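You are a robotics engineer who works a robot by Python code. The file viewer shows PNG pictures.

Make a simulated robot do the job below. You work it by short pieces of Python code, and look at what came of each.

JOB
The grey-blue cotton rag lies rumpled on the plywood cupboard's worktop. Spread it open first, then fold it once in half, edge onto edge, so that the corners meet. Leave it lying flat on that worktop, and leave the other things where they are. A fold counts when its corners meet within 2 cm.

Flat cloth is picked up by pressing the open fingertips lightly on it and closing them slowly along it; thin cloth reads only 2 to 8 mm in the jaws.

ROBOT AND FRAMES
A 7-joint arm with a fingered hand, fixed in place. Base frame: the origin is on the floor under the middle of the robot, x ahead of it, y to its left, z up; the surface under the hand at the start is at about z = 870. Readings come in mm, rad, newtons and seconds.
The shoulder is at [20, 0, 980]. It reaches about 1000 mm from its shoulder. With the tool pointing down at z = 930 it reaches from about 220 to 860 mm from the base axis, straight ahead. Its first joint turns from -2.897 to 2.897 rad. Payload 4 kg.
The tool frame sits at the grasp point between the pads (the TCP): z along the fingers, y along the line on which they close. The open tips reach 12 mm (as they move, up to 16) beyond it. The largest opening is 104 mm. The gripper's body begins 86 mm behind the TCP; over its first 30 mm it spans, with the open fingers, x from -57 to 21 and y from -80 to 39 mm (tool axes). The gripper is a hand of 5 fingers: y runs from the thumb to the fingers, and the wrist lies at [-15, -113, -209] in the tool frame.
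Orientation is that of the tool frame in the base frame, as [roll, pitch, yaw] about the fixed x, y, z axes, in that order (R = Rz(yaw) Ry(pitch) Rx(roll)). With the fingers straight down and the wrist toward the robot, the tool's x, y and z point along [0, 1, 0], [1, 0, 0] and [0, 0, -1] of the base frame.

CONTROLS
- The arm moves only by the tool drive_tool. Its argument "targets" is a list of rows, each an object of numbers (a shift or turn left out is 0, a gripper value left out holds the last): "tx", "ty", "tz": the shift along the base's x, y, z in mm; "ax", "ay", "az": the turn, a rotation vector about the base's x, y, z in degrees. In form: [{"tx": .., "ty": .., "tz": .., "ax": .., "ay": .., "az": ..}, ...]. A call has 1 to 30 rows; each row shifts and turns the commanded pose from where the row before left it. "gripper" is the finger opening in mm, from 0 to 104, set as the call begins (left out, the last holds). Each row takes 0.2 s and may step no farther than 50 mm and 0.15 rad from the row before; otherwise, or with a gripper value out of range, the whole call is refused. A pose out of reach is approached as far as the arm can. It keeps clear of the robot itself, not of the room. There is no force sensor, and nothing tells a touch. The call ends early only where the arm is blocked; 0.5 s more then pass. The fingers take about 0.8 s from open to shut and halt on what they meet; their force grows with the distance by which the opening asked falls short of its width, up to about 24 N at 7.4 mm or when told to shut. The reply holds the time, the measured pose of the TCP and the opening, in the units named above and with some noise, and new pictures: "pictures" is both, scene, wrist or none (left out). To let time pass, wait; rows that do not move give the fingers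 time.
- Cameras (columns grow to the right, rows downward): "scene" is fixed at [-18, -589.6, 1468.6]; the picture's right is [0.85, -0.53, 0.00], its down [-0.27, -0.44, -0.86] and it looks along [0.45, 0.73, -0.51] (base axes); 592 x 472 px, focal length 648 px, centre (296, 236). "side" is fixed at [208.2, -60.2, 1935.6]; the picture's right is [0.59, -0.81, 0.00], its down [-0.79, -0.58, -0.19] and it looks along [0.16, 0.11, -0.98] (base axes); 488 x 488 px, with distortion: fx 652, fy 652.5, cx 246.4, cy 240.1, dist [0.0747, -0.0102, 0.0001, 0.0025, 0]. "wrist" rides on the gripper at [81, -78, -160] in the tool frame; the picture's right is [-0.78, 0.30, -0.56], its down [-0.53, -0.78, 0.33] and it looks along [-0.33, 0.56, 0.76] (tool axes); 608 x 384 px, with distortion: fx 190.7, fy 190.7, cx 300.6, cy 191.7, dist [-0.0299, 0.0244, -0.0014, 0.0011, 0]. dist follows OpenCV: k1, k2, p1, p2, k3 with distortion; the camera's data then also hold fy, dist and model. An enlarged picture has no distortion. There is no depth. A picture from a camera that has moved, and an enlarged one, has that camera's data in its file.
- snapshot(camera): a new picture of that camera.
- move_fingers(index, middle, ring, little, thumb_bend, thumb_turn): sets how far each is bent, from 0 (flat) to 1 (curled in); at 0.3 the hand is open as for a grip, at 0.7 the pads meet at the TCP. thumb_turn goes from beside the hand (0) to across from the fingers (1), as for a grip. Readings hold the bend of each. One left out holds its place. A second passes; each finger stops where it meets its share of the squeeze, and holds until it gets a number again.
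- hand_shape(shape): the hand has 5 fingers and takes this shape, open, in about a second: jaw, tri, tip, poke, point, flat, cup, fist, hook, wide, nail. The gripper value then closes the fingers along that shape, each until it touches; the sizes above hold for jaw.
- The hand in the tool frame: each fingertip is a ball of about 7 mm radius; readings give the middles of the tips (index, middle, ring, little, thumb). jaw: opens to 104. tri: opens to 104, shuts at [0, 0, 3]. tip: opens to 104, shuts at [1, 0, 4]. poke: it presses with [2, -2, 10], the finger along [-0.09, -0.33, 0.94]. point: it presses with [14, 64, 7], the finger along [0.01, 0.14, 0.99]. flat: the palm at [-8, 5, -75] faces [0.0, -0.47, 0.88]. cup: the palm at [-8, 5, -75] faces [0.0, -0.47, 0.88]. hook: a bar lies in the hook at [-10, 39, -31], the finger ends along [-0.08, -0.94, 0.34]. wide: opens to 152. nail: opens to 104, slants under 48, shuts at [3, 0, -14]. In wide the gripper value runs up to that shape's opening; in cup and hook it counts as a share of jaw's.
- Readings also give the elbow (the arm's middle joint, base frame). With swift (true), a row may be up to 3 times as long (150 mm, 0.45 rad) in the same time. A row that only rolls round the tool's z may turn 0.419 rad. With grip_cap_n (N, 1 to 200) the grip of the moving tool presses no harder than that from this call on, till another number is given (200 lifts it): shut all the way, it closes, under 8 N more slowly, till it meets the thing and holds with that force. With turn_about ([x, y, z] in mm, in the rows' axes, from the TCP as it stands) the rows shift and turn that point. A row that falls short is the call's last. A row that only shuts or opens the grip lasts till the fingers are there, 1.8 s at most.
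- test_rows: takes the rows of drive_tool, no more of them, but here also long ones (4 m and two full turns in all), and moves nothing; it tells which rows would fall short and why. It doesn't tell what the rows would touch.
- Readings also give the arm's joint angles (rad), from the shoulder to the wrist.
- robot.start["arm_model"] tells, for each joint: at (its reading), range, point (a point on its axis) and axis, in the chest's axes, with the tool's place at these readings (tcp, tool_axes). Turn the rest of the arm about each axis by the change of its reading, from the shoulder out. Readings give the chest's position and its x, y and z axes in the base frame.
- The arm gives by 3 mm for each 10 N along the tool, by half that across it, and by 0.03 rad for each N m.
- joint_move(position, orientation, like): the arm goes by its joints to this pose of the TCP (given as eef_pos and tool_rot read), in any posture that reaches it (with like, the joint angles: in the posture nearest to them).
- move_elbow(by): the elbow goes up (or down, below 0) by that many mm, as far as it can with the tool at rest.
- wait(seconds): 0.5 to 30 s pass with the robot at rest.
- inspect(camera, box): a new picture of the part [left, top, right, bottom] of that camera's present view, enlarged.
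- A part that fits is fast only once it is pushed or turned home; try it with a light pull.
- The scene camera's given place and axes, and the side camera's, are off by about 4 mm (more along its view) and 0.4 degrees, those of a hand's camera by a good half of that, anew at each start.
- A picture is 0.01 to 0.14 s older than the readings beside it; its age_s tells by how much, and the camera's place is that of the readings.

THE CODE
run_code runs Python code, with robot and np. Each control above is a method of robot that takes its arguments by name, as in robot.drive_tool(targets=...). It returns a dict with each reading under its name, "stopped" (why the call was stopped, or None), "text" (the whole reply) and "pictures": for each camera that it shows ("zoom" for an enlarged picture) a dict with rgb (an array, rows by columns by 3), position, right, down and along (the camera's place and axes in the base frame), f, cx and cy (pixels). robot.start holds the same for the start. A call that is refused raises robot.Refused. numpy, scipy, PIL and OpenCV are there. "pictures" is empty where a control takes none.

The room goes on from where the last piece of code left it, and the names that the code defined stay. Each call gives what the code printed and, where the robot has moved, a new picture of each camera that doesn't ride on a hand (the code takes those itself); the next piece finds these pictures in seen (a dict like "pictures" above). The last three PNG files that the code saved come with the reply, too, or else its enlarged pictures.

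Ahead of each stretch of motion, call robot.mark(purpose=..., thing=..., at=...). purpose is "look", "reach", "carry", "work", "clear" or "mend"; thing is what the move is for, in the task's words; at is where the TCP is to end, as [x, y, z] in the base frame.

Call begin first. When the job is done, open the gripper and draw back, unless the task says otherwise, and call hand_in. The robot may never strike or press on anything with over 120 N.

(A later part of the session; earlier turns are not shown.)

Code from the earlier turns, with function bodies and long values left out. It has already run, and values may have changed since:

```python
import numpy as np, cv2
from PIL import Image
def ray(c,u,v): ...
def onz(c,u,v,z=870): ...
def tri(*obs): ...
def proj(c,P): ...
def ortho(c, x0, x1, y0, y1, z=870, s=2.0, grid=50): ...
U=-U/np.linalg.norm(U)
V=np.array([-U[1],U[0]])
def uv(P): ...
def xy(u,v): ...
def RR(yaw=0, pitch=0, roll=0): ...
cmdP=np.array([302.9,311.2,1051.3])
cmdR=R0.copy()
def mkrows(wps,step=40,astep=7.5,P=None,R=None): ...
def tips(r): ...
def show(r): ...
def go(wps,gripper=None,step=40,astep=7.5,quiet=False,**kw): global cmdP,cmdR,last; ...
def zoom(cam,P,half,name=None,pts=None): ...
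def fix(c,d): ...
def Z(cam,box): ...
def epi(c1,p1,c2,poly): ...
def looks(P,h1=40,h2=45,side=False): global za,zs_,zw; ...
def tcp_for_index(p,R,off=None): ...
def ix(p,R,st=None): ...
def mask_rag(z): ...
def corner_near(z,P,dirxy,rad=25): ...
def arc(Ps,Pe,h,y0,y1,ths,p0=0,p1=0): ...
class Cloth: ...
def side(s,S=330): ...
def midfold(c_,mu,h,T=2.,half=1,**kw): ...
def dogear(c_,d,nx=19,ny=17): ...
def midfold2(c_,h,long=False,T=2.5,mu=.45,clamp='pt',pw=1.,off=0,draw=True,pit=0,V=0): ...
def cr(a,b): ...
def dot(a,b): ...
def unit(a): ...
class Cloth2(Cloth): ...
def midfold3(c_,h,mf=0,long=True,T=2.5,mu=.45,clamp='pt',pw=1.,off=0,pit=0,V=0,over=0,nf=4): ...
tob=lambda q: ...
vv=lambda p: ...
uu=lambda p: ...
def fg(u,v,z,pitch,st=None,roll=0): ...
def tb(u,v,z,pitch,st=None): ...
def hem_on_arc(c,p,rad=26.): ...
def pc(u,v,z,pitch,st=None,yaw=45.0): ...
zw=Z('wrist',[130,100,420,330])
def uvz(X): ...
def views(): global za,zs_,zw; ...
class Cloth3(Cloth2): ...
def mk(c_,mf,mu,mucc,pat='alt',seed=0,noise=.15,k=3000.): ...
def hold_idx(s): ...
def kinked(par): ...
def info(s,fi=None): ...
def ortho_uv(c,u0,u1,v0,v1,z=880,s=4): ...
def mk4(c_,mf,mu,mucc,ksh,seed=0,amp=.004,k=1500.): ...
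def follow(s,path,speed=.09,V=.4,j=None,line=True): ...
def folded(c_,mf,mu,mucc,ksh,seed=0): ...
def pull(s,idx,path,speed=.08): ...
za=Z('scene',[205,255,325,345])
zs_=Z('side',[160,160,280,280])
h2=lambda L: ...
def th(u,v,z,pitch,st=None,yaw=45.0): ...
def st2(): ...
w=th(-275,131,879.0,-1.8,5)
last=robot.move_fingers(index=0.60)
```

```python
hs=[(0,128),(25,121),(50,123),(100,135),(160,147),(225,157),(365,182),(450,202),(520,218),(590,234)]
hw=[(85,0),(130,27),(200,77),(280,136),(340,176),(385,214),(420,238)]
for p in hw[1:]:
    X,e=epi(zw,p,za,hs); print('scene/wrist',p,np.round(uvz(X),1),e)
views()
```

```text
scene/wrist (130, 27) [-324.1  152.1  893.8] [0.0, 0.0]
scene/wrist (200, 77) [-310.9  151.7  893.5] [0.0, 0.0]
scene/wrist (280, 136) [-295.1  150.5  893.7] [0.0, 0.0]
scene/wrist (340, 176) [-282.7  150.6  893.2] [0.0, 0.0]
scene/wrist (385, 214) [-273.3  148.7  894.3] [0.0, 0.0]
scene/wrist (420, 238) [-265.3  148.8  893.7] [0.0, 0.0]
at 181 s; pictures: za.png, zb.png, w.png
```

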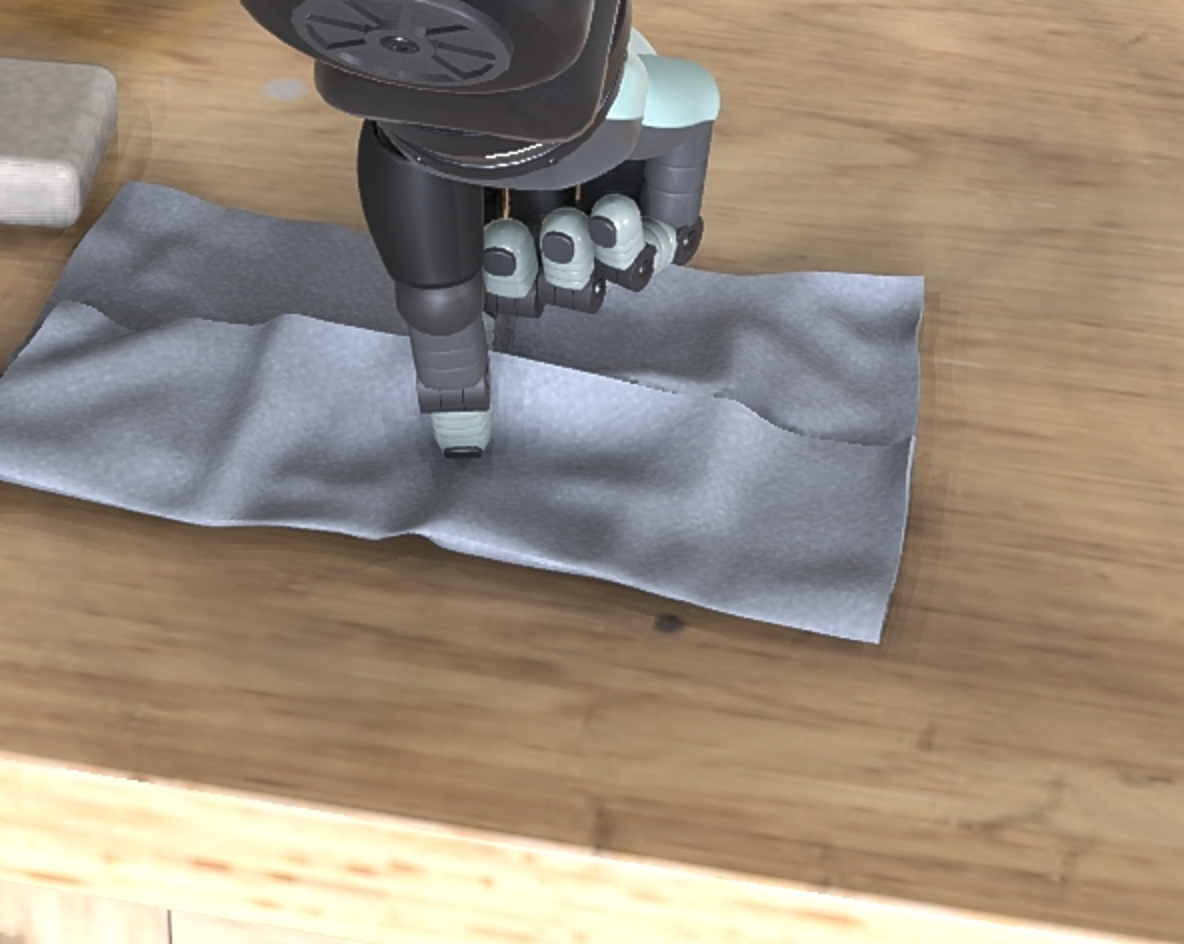

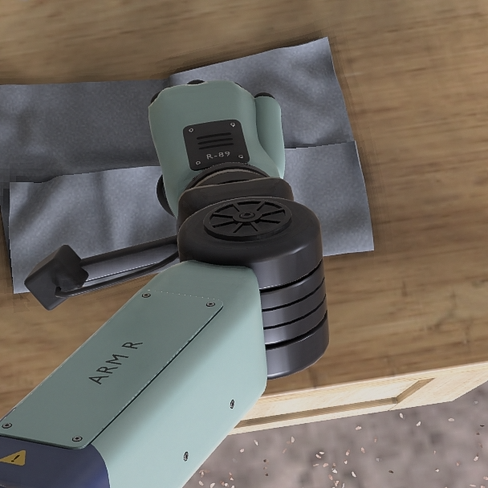

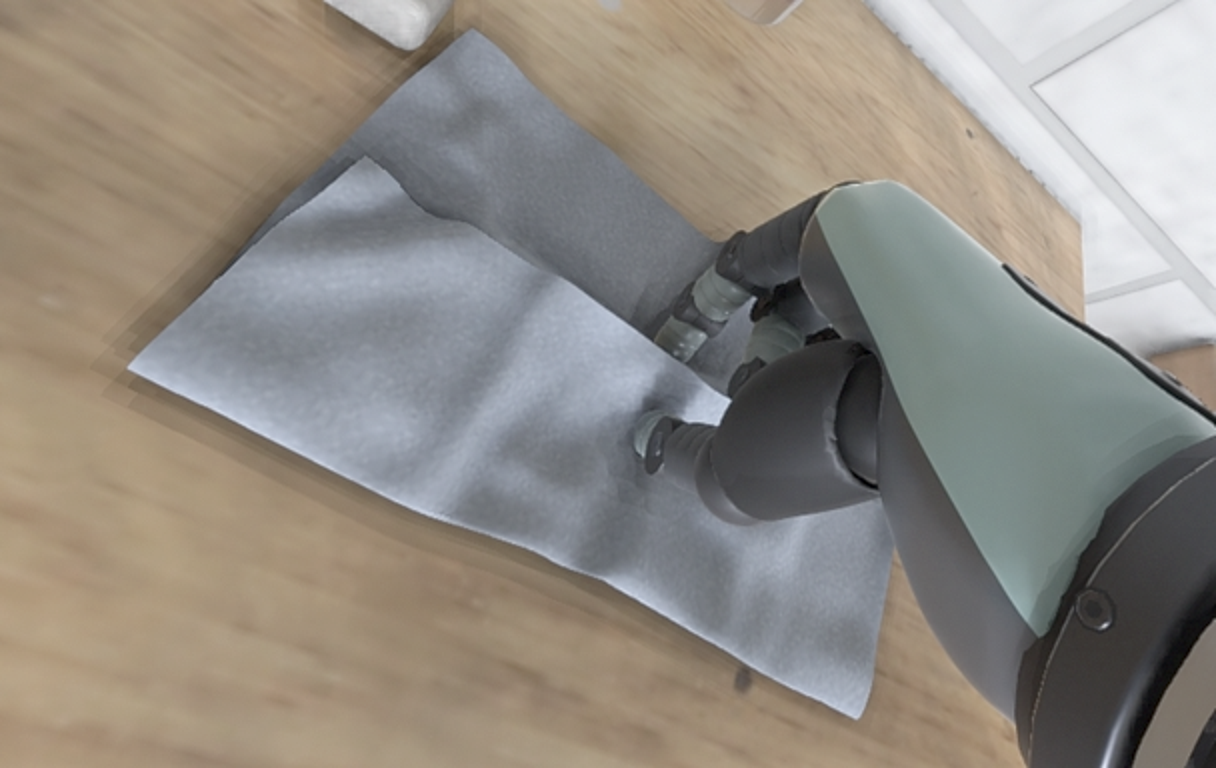

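```python
TH=np.array([0,-11.2,2.6])
w=th(-275,131,879.0,1.5,5)
go([w],quiet=True);st2();print(last['eef_pos'],cmdP)
looks(np.r_[xy(-280,152),882],h1=24,h2=32,side=70)
```

```text
index [-279.5  163.4  879.7] thumb [-272.9  131.5  880.1] bend [0.6, 0.93, 0.95, 0.96, 0.68, 1.0] tool [6.4, 19.8, 3.9] [0.0, -12.1, 2.7] w 16.5 t 182.1
[412.7, 71.5, 883.1] [410.21246034  72.05781802 881.89229087]
at 182 s; pictures: scene, side, za.png, w.png, zb.png
```

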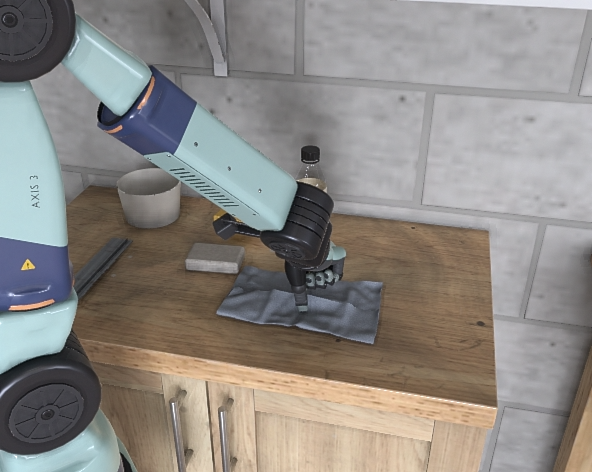

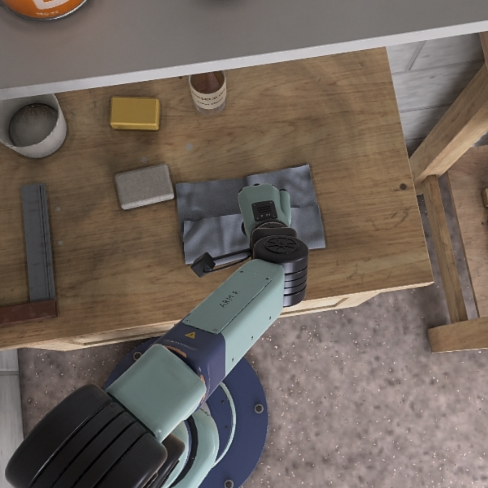

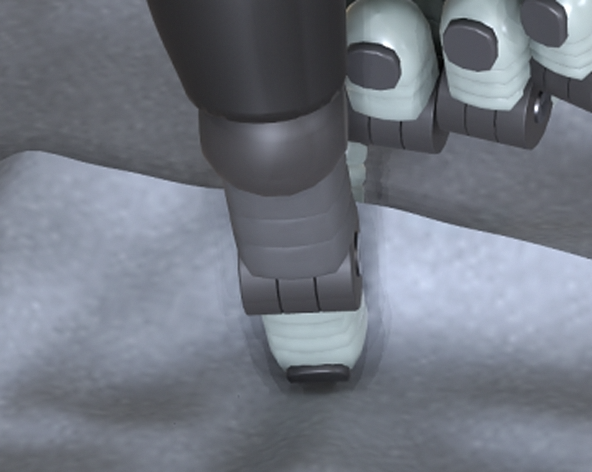

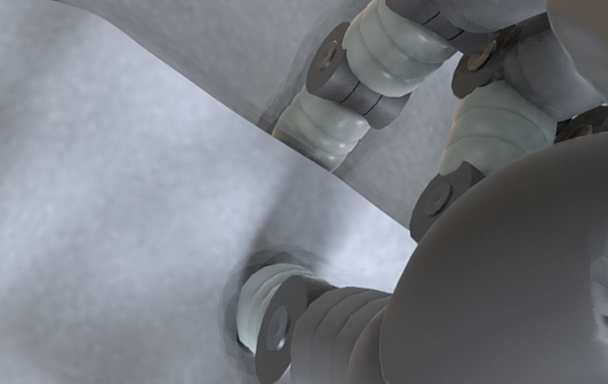

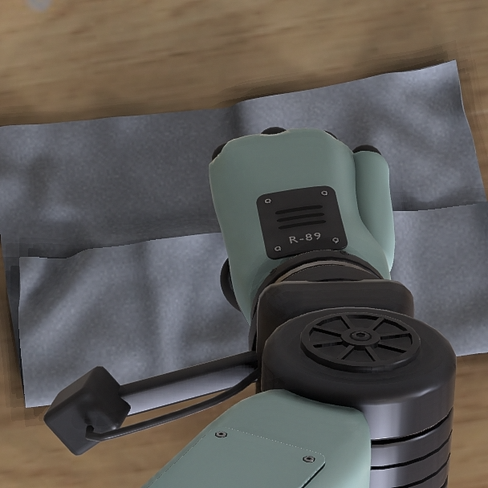

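```python
hs=[(0,160),(30,151),(60,155),(110,168),(170,181),(222,187),(365,202),(400,209),(450,224),(520,240),(590,259)]
hw=[(100,15),(150,52),(210,95),(272,135),(335,174),(375,203),(408,228)]
for p in hw[1:]:
    X,e=epi(zw,p,za,hs); print('scene/wrist',p,np.round(uvz(X),1),e)
hd=[(120,243),(170,236),(218,233)]
for p in hd:
    X,e=epi(zs_,p,za,hs); print('side/scene',p,np.round(uvz(X),1),e)
for p in [(0,126),(100,119),(190,109),(230,107),(250,98),(330,86),(380,73),(457,60)]:
    print(p,np.round(uvz(onz(zs_,*p,876)),1))
T=tips(last)
im=zw['rgb'].copy()
for t in T[[0,4]]:
    c=proj(zw,t);d=np.linalg.norm(t-zw['position']);cv2.circle(im,(int(c[0]),int(c[1])),int(zw['f']*7/d),(255,0,0),1)
Image.fromarray(im).resize((1216,768),Image.BICUBIC).save('w.png')
im=za['rgb'].copy()
for t in T[[0,4,1,2]]:
    c=proj(za,t);d=np.linalg.norm(t-za['position']);cv2.circle(im,(int(c[0]),int(c[1])),int(za['f']*7/d),(255,0,0),1)
Image.fromarray(im).save('za.png')
```

```text
scene/wrist (150, 52) [-318.3  151.9  892.2] [0.0, 0.0]
scene/wrist (210, 95) [-306.1  152.4  890.4] [0.0, 0.0]
scene/wrist (272, 135) [-293.6  152.8  889.9] [0.0, 0.0]
scene/wrist (335, 174) [-280.8  152.7  890.5] [0.0, 0.0]
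scene/wrist (375, 203) [-272.8  151.3  891.9] [0.0, 0.0]
scene/wrist (408, 228) [-265.8  150.3  892.6] [0.0, 0.0]
side/scene (120, 243) [-335.1  163.4  879.9] [3.4, 3.4]
side/scene (170, 236) [-314.2  161.2  884.3] [0.0, 0.0]
side/scene (218, 233) [-291.6  159.1  885.4] [0.0, 0.0]
(0, 126) [-387.9  229.1  876. ]
(100, 119) [-339.6  225.6  876. ]
(190, 109) [-295.9  224.3  876. ]
(230, 107) [-276.6  222.5  876. ]
(250, 98) [-266.3  225.5  876. ]
(330, 86) [-227.1  225.9  876. ]
(380, 73) [-202.1  228.9  876. ]
(457, 60) [-164.1  230.   876. ]
at 182 s; pictures: w.png, za.png
```

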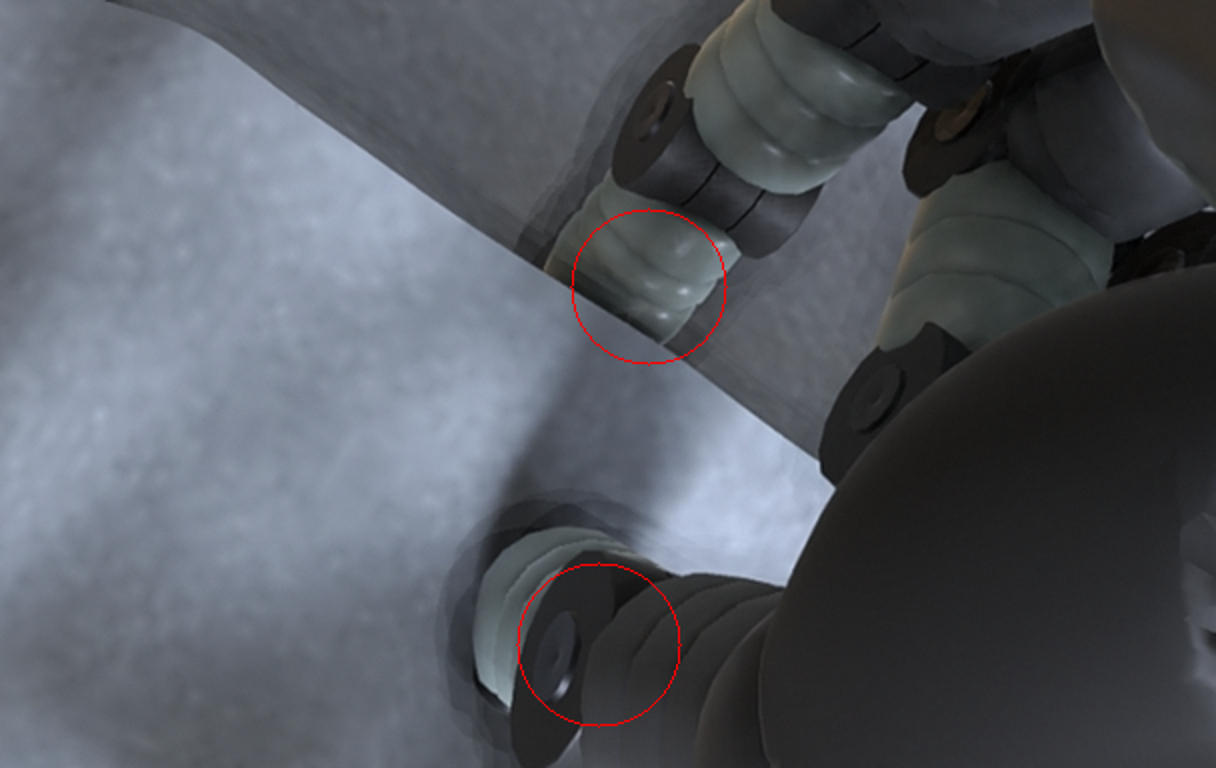

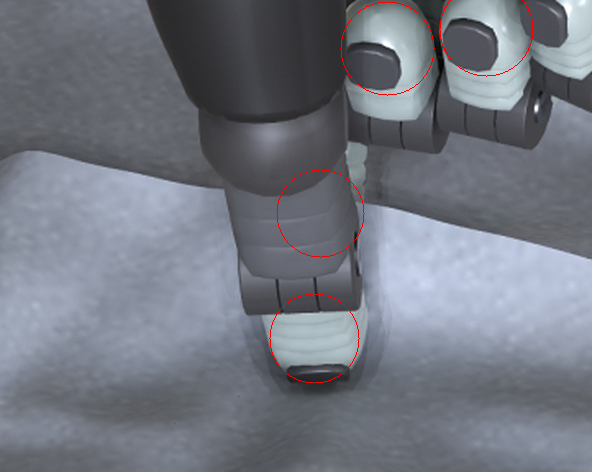

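```python
last=robot.move_fingers(index=0.635);st2()
looks(np.r_[xy(-280,152),884],h1=24,h2=32)
Image.open('w.png').save('w0.png')
w=th(-275,131,879.5,12,5)
rows,_,_=mkrows([w],astep=3.5);print(robot.test_rows(targets=rows)['text'][:200])
go([w],quiet=True,astep=3.5);st2();print(last['eef_pos'],cmdP)
looks(np.r_[xy(-280,152),884],h1=24,h2=32)
```

```text
index [-279.1  159.   879.6] thumb [-272.7  131.4  880.1] bend [0.63, 0.93, 0.95, 0.96, 0.68, 1.0] tool [6.2, 15.5, 3.9] [0.0, -12.1, 2.7] w 12.5 t 183.0
every row is in reach
fingertips at the last pose, as now bent (base frame): [[418.0, 87.0, 883.0], [408.0, 55.0, 929.0], [416.0, 41.0, 936.0], [422.0, 30.0, 942.0], [404.0, 64.0, 878.0]]
index [-279.9  158.8  883.5] thumb [-273.3  133.8  879.5] bend [0.63, 0.93, 0.95, 0.96, 0.68, 1.0] tool [6.2, 15.5, 3.9] [-0.1, -9.9, 2.6] w 11.7 t 184.1
[411.9, 71.5, 884.1] [409.70799676  71.55335443 884.3717947 ]
at 184 s; pictures: scene, side, w0.png, za.png, w.png
```

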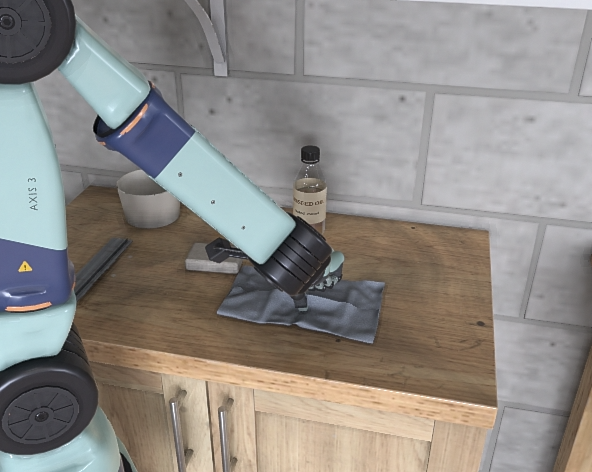

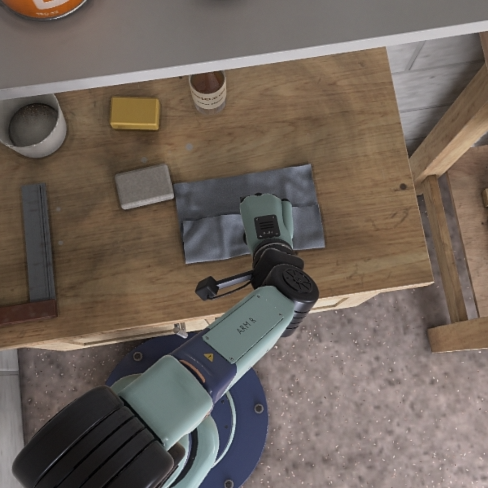

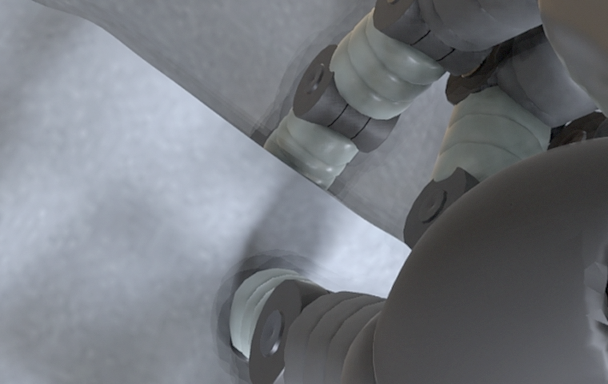

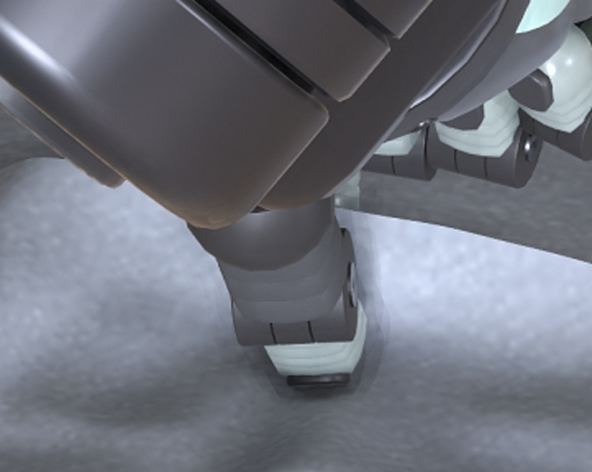

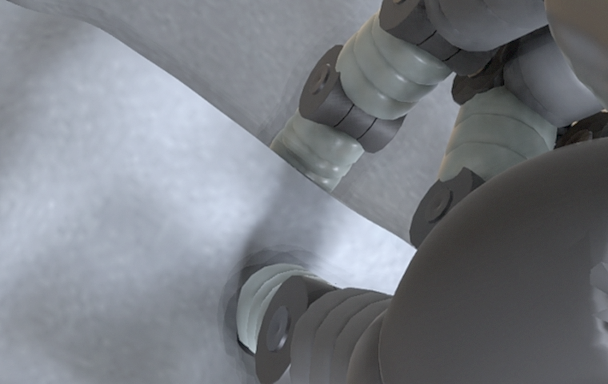

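```python
last=robot.move_fingers(index=0.685);st2()
looks(np.r_[xy(-280,148),886],h1=30,h2=32,side=70)
```

```text
index [-278.8  152.6  882.5] thumb [-273.3  133.6  879.4] bend [0.68, 0.93, 0.95, 0.96, 0.68, 1.0] tool [5.2, 9.4, 3.5] [-0.1, -9.9, 2.6] w 5.6 t 185.0
at 185 s; pictures: scene, side, za.png, w.png, zb.png
```

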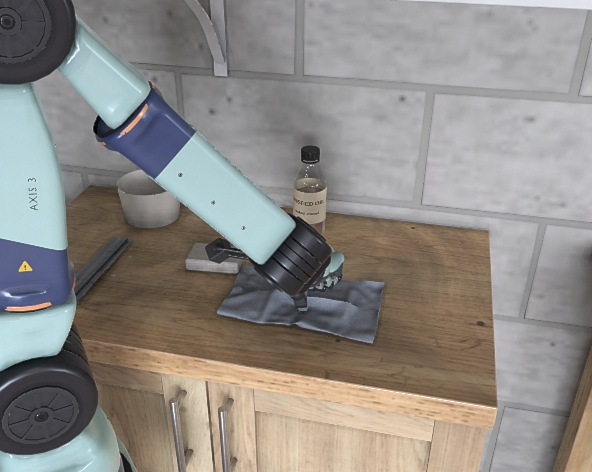

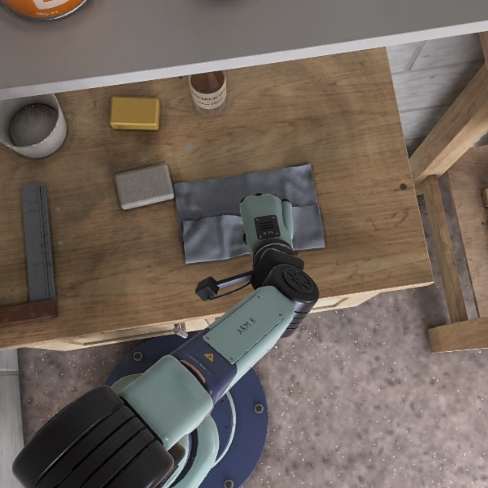

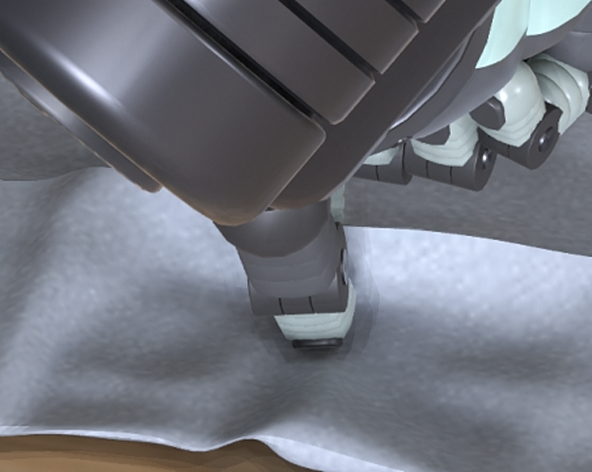

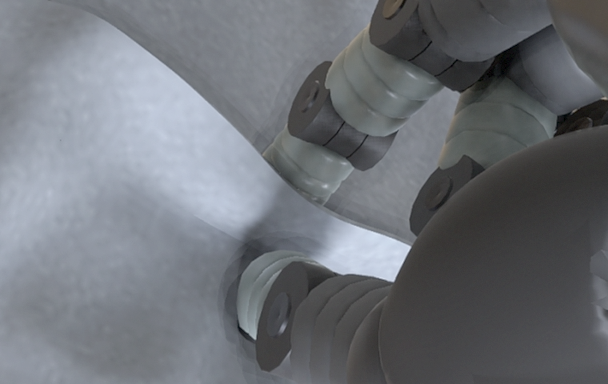

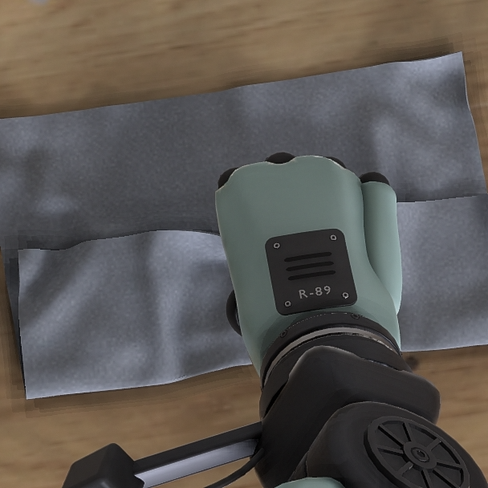

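```python
last=robot.drive_tool(targets=[dict(tx=0)]*3+[dict(tz=1.0)]+[dict(tx=0)]*3,gripper=0,grip_cap_n=6);cmdP=cmdP+[0,0,1.0];st2()
looks(np.r_[xy(-280,148),886],h1=30,h2=32,side=70)
```

```text
index [-274.8  151.2  881.3] thumb [-272.9  139.7  879.5] bend [0.64, 1.0, 1.0, 1.0, 0.7, 1.0] tool [1.5, 7.5, 4.7] [-0.3, -4.2, 4.0] w 0.0 t 187.1
at 187 s; pictures: scene, side, za.png, w.png, zb.png
```

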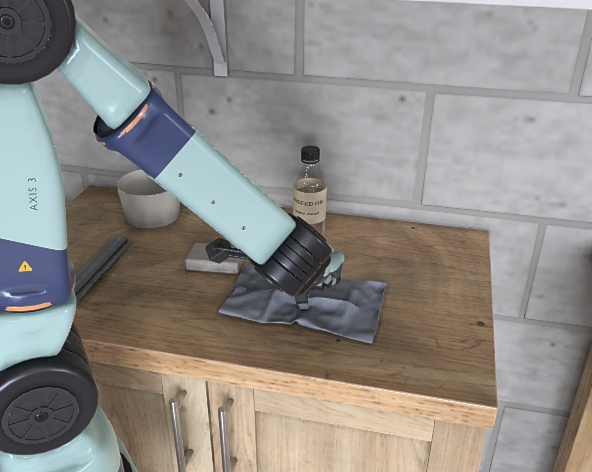

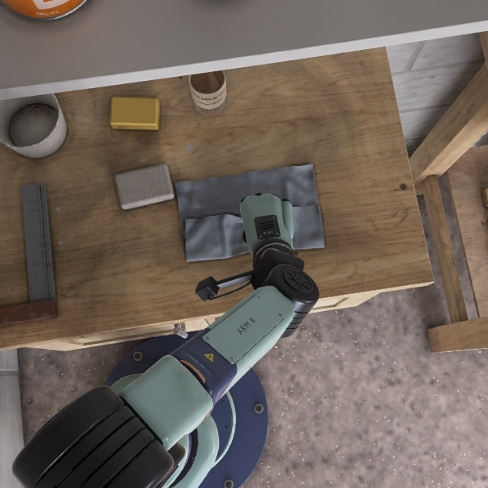

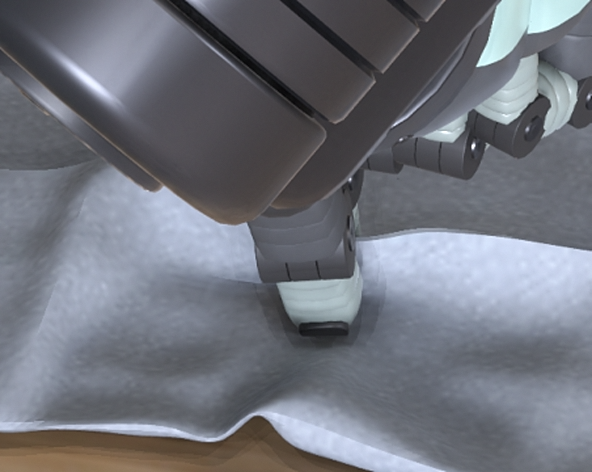

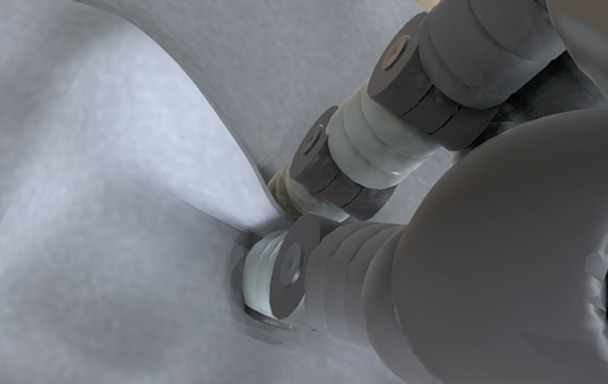

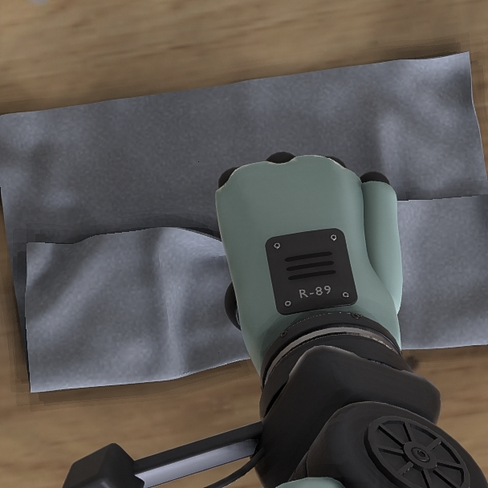

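```python
PO=np.array([0.6,1.6,4.3])
print(np.round(uvz(cmdP+cmdR@PO),1))
wp=[pc(-276,144,890,9,6),pc(-276,143,906,-3,8)]
robot.mark(purpose='work',thing='rag',at=wp[-1][0].round().tolist())
go(wp,quiet=True,astep=4);st2()
views()
```

```text
[-275.7  143.9  881.5]
index [-275.8  149.6  903. ] thumb [-274.4  136.3  904.2] bend [0.65, 1.0, 1.0, 1.0, 0.7, 1.0] tool [1.5, 7.6, 5.0] [0.3, -5.7, 4.5] w 0.0 t 188.6
at 189 s; pictures: scene, side, za.png, zb.png, w.png
```

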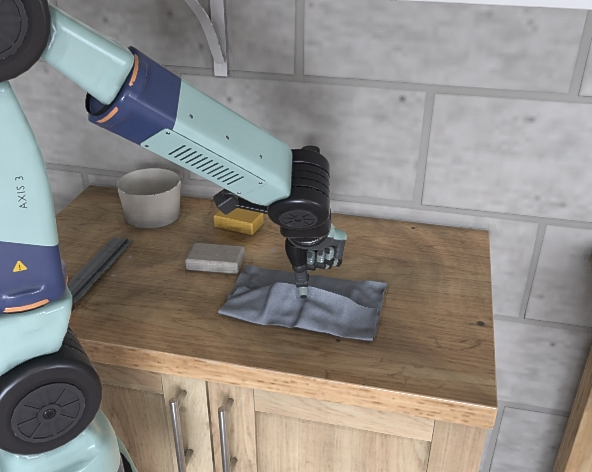

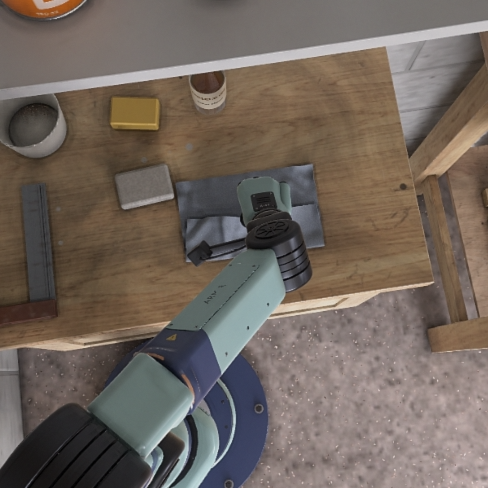

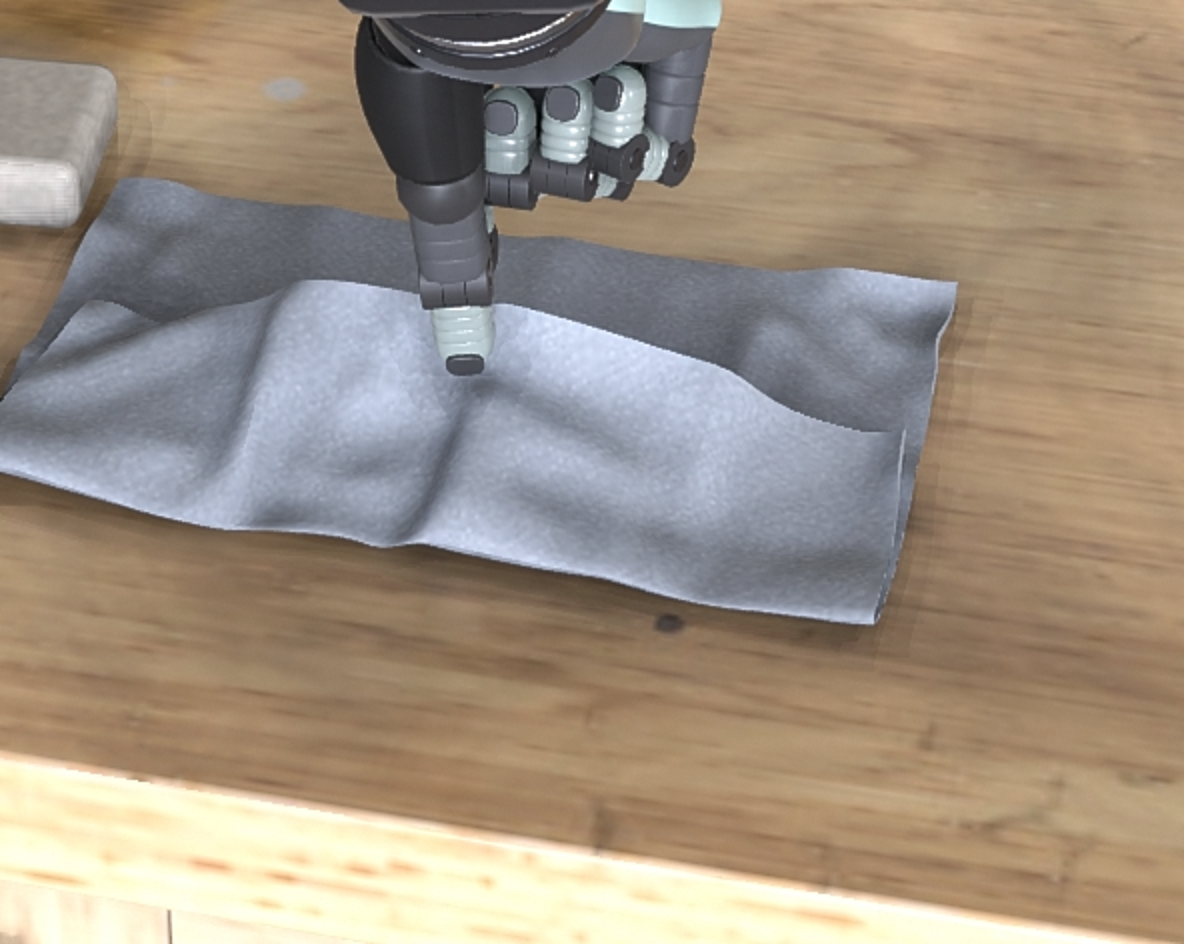

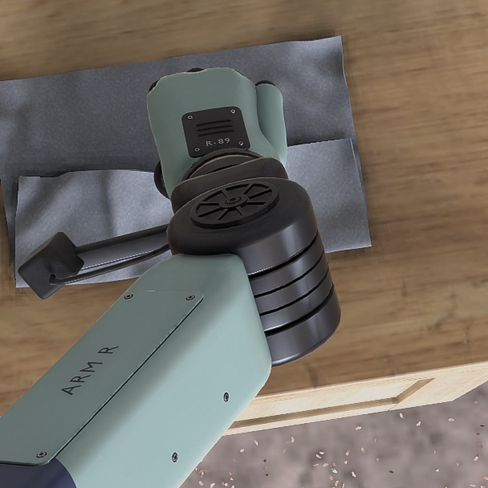

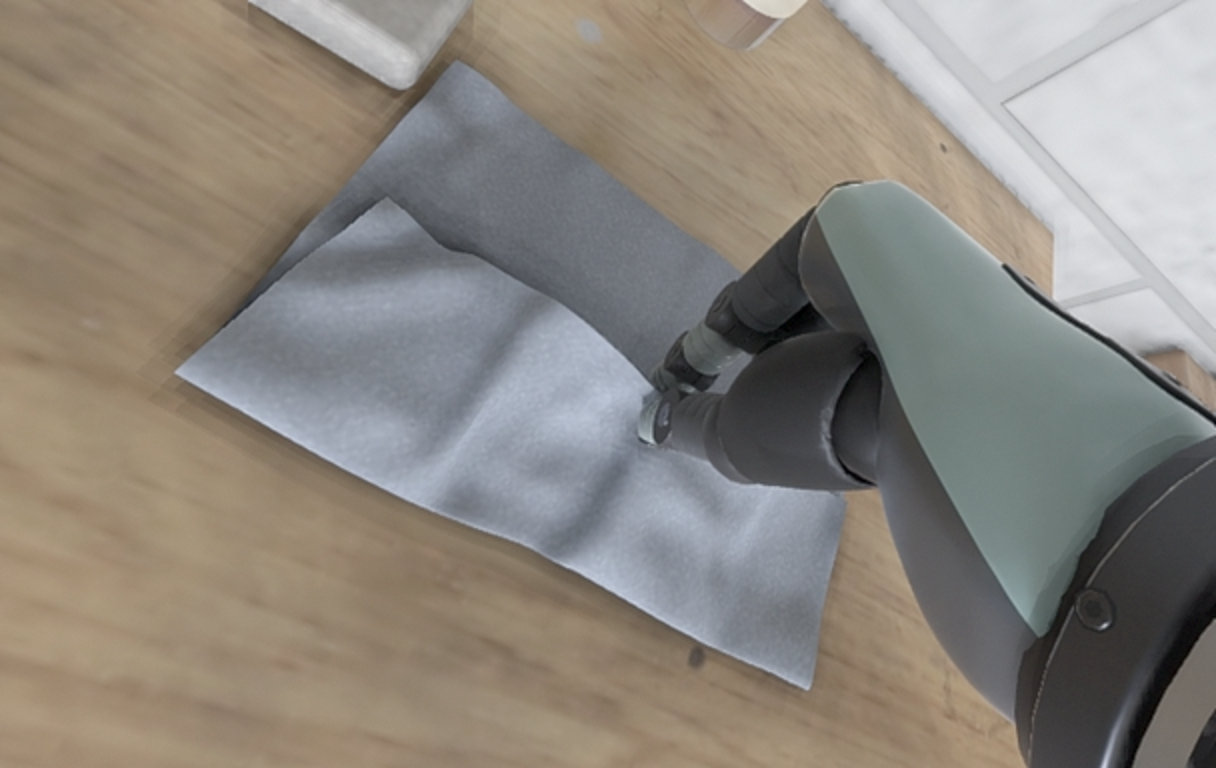

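```python
def views():
    global za,zs_,zw
    za=Z('scene',[205,235,415,385]);zs_=Z('side',[160,130,350,320]);zw=Z('wrist',[130,100,420,340])
    Image.fromarray(za['rgb']).resize((1184,944),Image.BICUBIC).save('za.png');Image.fromarray(zs_['rgb']).resize((976,976),Image.BICUBIC).save('zb.png');Image.fromarray((255*(zw['rgb']/255.)**0.7).astype(np.uint8)).resize((1216,768),Image.BICUBIC).save('w.png')
def rear():
    D_=onz(zs_,*corner_near(zs_,np.r_[xy(*Dg),876],-U+V,30),876);A_=onz(zs_,*corner_near(zs_,np.r_[xy(*Ag),878],U+V,30),878)
    print('D',np.round(uvz(D_),1),'A',np.round(uvz(A_),1));return uvz(D_)[:2],uvz(A_)[:2]
views();Dg=(-393,229);Ag=(-160,229);Dg,Ag=rear()
wp=[pc(-275,150,915,-9,6),pc(-275,163,921,-16,6)]
robot.mark(purpose='work',thing='rag',at=wp[-1][0].round().tolist())
go(wp,quiet=True,astep=4);st2()
views();Dg,Ag=rear()
```

```text
D [-391.5  228.6  876. ] A [-159.3  228.5  878. ]
index [-274.5  169.1  918.1] thumb [-273.1  156.5  922.2] bend [0.65, 1.0, 1.0, 1.0, 0.7, 1.0] tool [1.5, 7.6, 5.0] [0.3, -5.7, 4.5] w 0.0 t 195.1
D [-391.4  229.3  876. ] A [-159.3  228.5  878. ]
at 196 s; pictures: scene, side, za.png, zb.png, w.png
```

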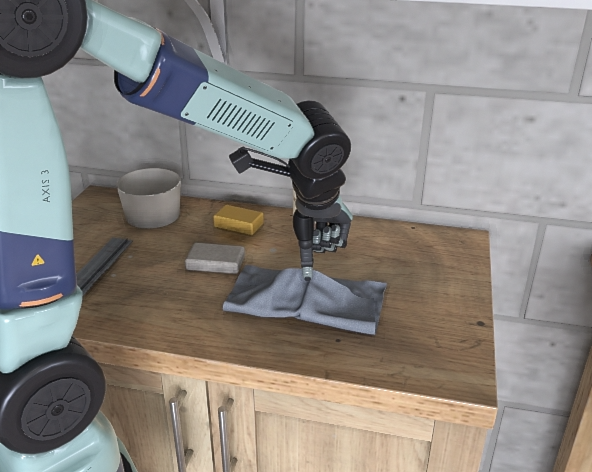

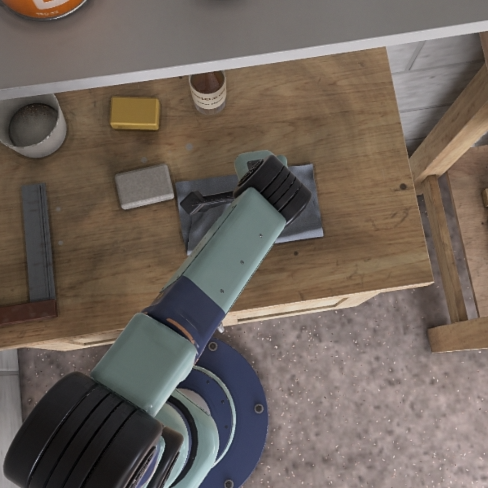

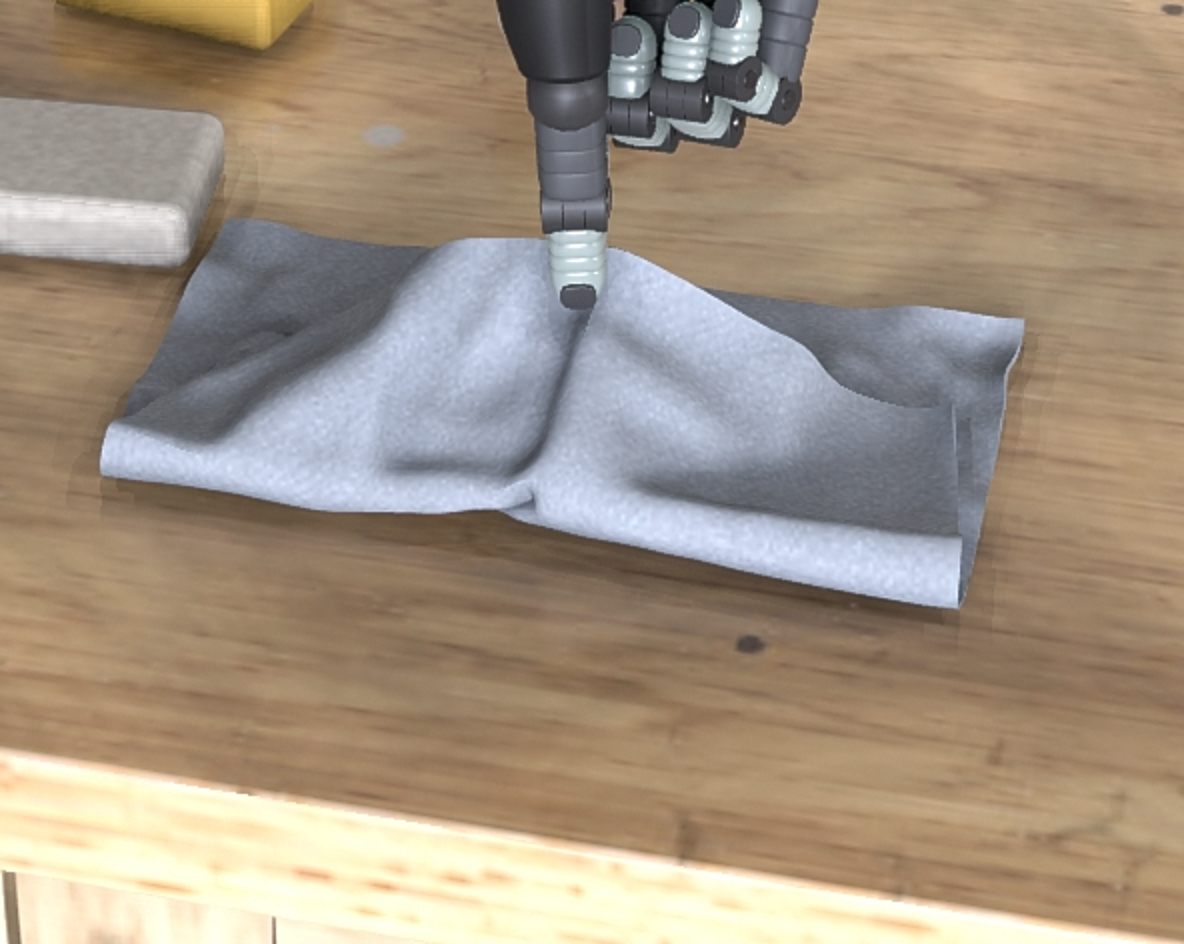

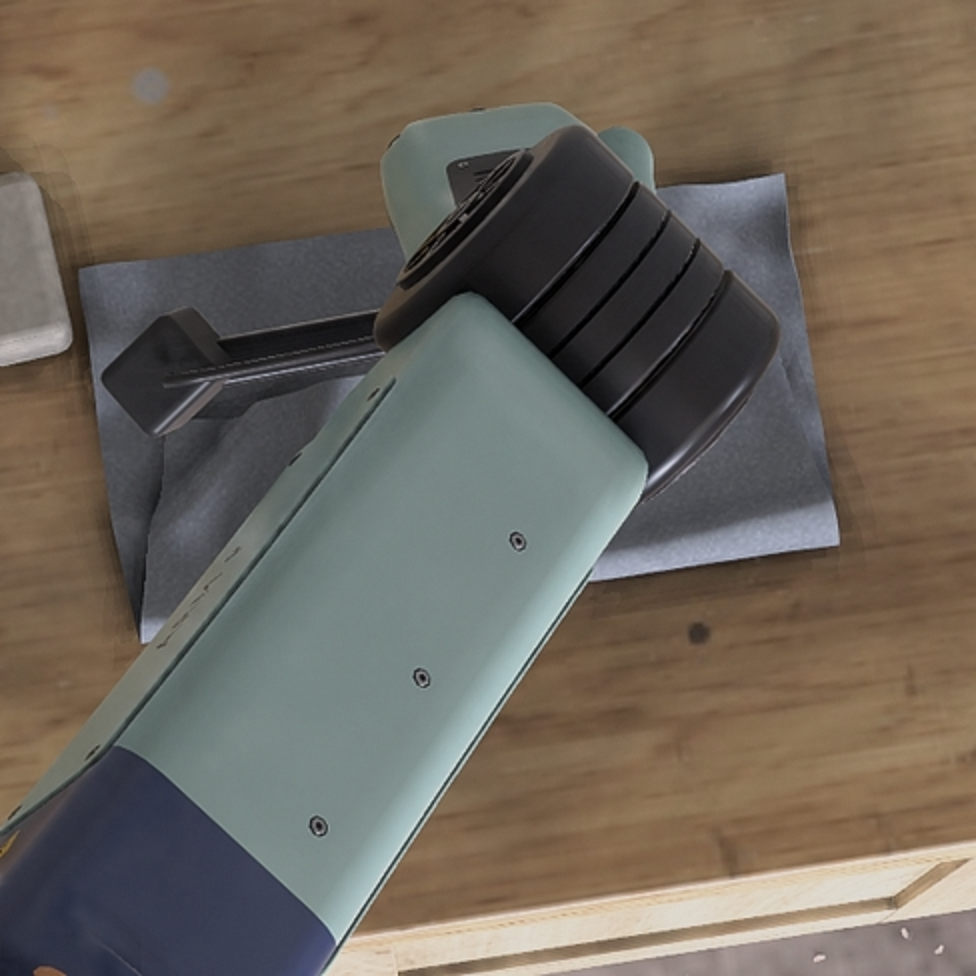

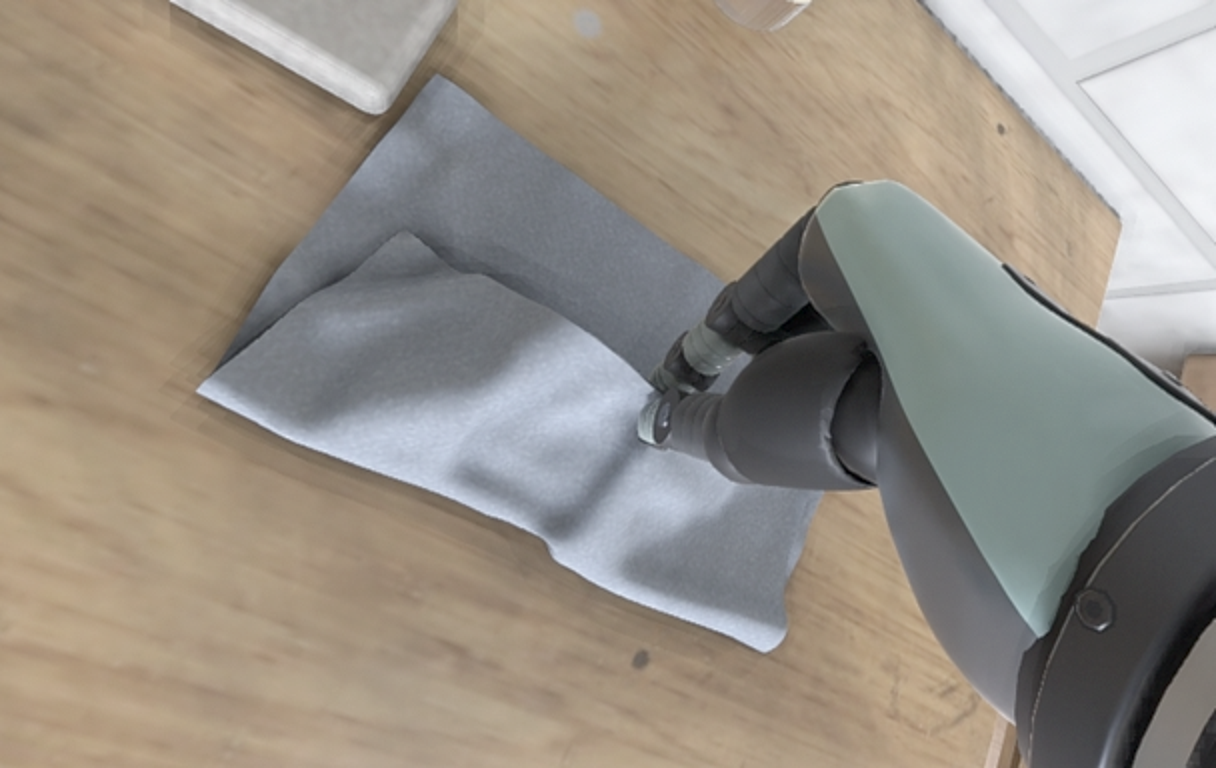

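```python
def T2(a=None,w=None,s=None):
    o=[]
    if a: o.append((za,a[0]/2,a[1]/2))
    if w: o.append((zw,w[0]/2,w[1]/2))
    if s: o.append((zs_,s[0]/2,s[1]/2))
    X,e=tri(*o);return np.round(uvz(X),1),e
print('D',T2((232,219),(439,73),(79,268)))
print('A',T2((1024,319),None,(784,173)))
print('L',T2((101,472),(196,390),(142,642)))
print('R',T2((960,607),(768,653),(839,545)))
print('kink',T2((533,485),(548,545)))
print('C?',T2((262,330),(406,231)),[np.round(uvz(onz(zw,203,115.5,z)),1) for z in (876,880)])
print('B',[np.round(uvz(onz(za,953/2,405/2,z)),1) for z in (880,885,890)])
print(last['joint angles'],last['elbow'])
z=Z('scene',[260,290,340,340]);Image.fromarray(z['rgb']).resize((1184,944),Image.BICUBIC).save('k.png')
```

```text
D (array([-392.9,  230.2,  875.1]), [0.5, 1.6, 1.7])
A (array([-159.2,  228.8,  879.7]), [0.5, 0.5])
L (array([-388.5,  103.4,  877.4]), [0.9, 1.1, 1.9])
R (array([-160.7,  104.4,  874.6]), [0.6, 0.3, 0.3])
kink (array([-274.2,  107.8,  889.4]), [2.0, 2.0])
C? (array([-368.5,  174. ,  877.8]), [1.8, 1.8]) [array([-370.3,  173.8,  876. ]), array([-370.,  173.,  880.])]
B [array([-173.3,  182.9,  880. ]), array([-172.7,  176. ,  885. ]), array([-172. ,  169.1,  890. ])]
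[-0.166, 0.154, -0.072, 1.967, -2.791, -0.761, 2.225] [73.6, 7.1, 1357.2]
at 200 s; pictures: k.png
```

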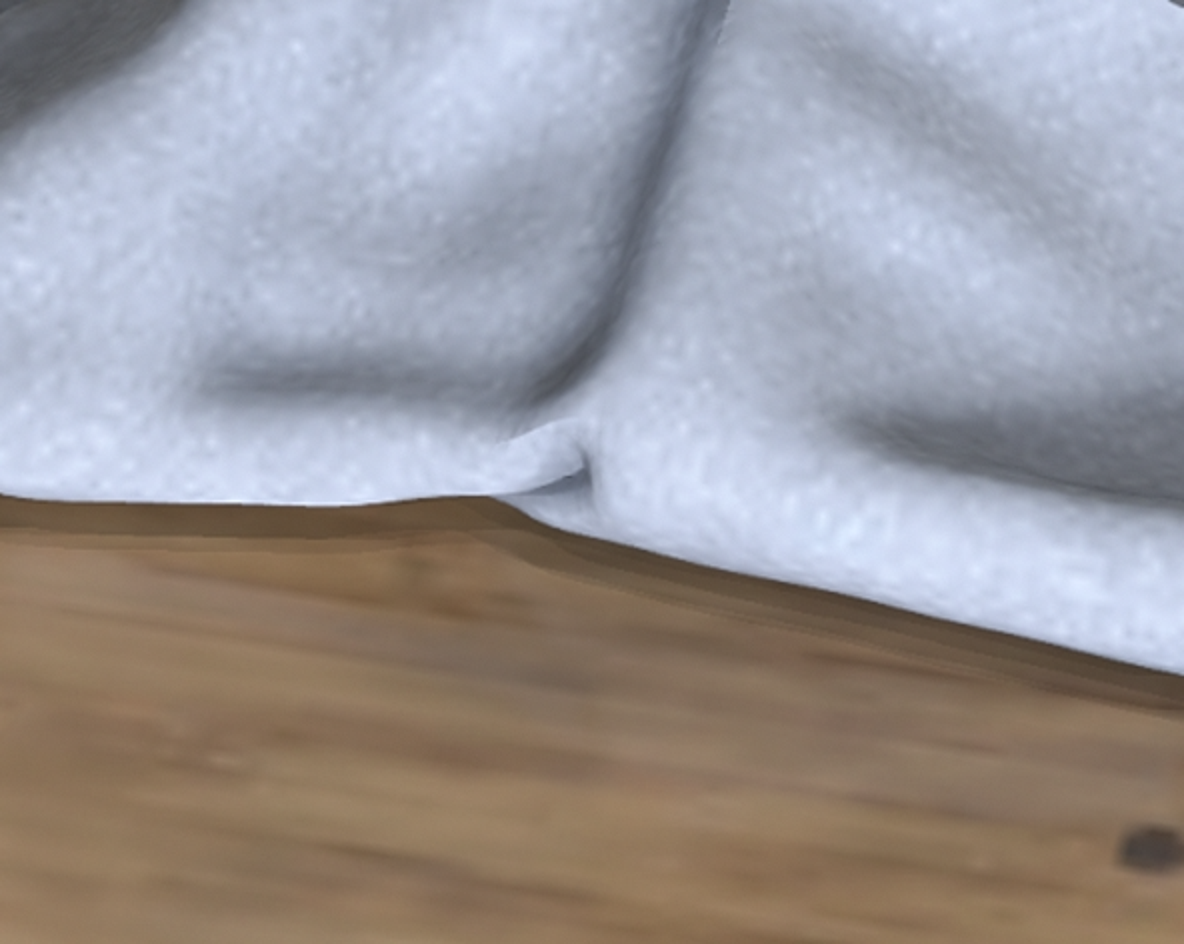

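```python
wp=[pc(-275,175,916,-13,6),pc(-275,187,914,-12,6)]
robot.mark(purpose='work',thing='rag',at=wp[-1][0].round().tolist())
go(wp,quiet=True,astep=4);st2();print(last['joint angles'])
views();Dg,Ag=rear()
```

```text
index [-276.1  192.5  911.2] thumb [-274.7  179.6  914.5] bend [0.65, 1.0, 1.0, 1.0, 0.7, 1.0] tool [1.5, 7.6, 5.0] [0.3, -5.7, 4.5] w 0.0 t 201.5
[-0.164, 0.183, -0.051, 1.967, -2.704, -0.686, 2.169]
D [-391.3  230.   876. ] A [-158.7  228.4  878. ]
at 202 s; pictures: scene, side, za.png, zb.png, w.png
```

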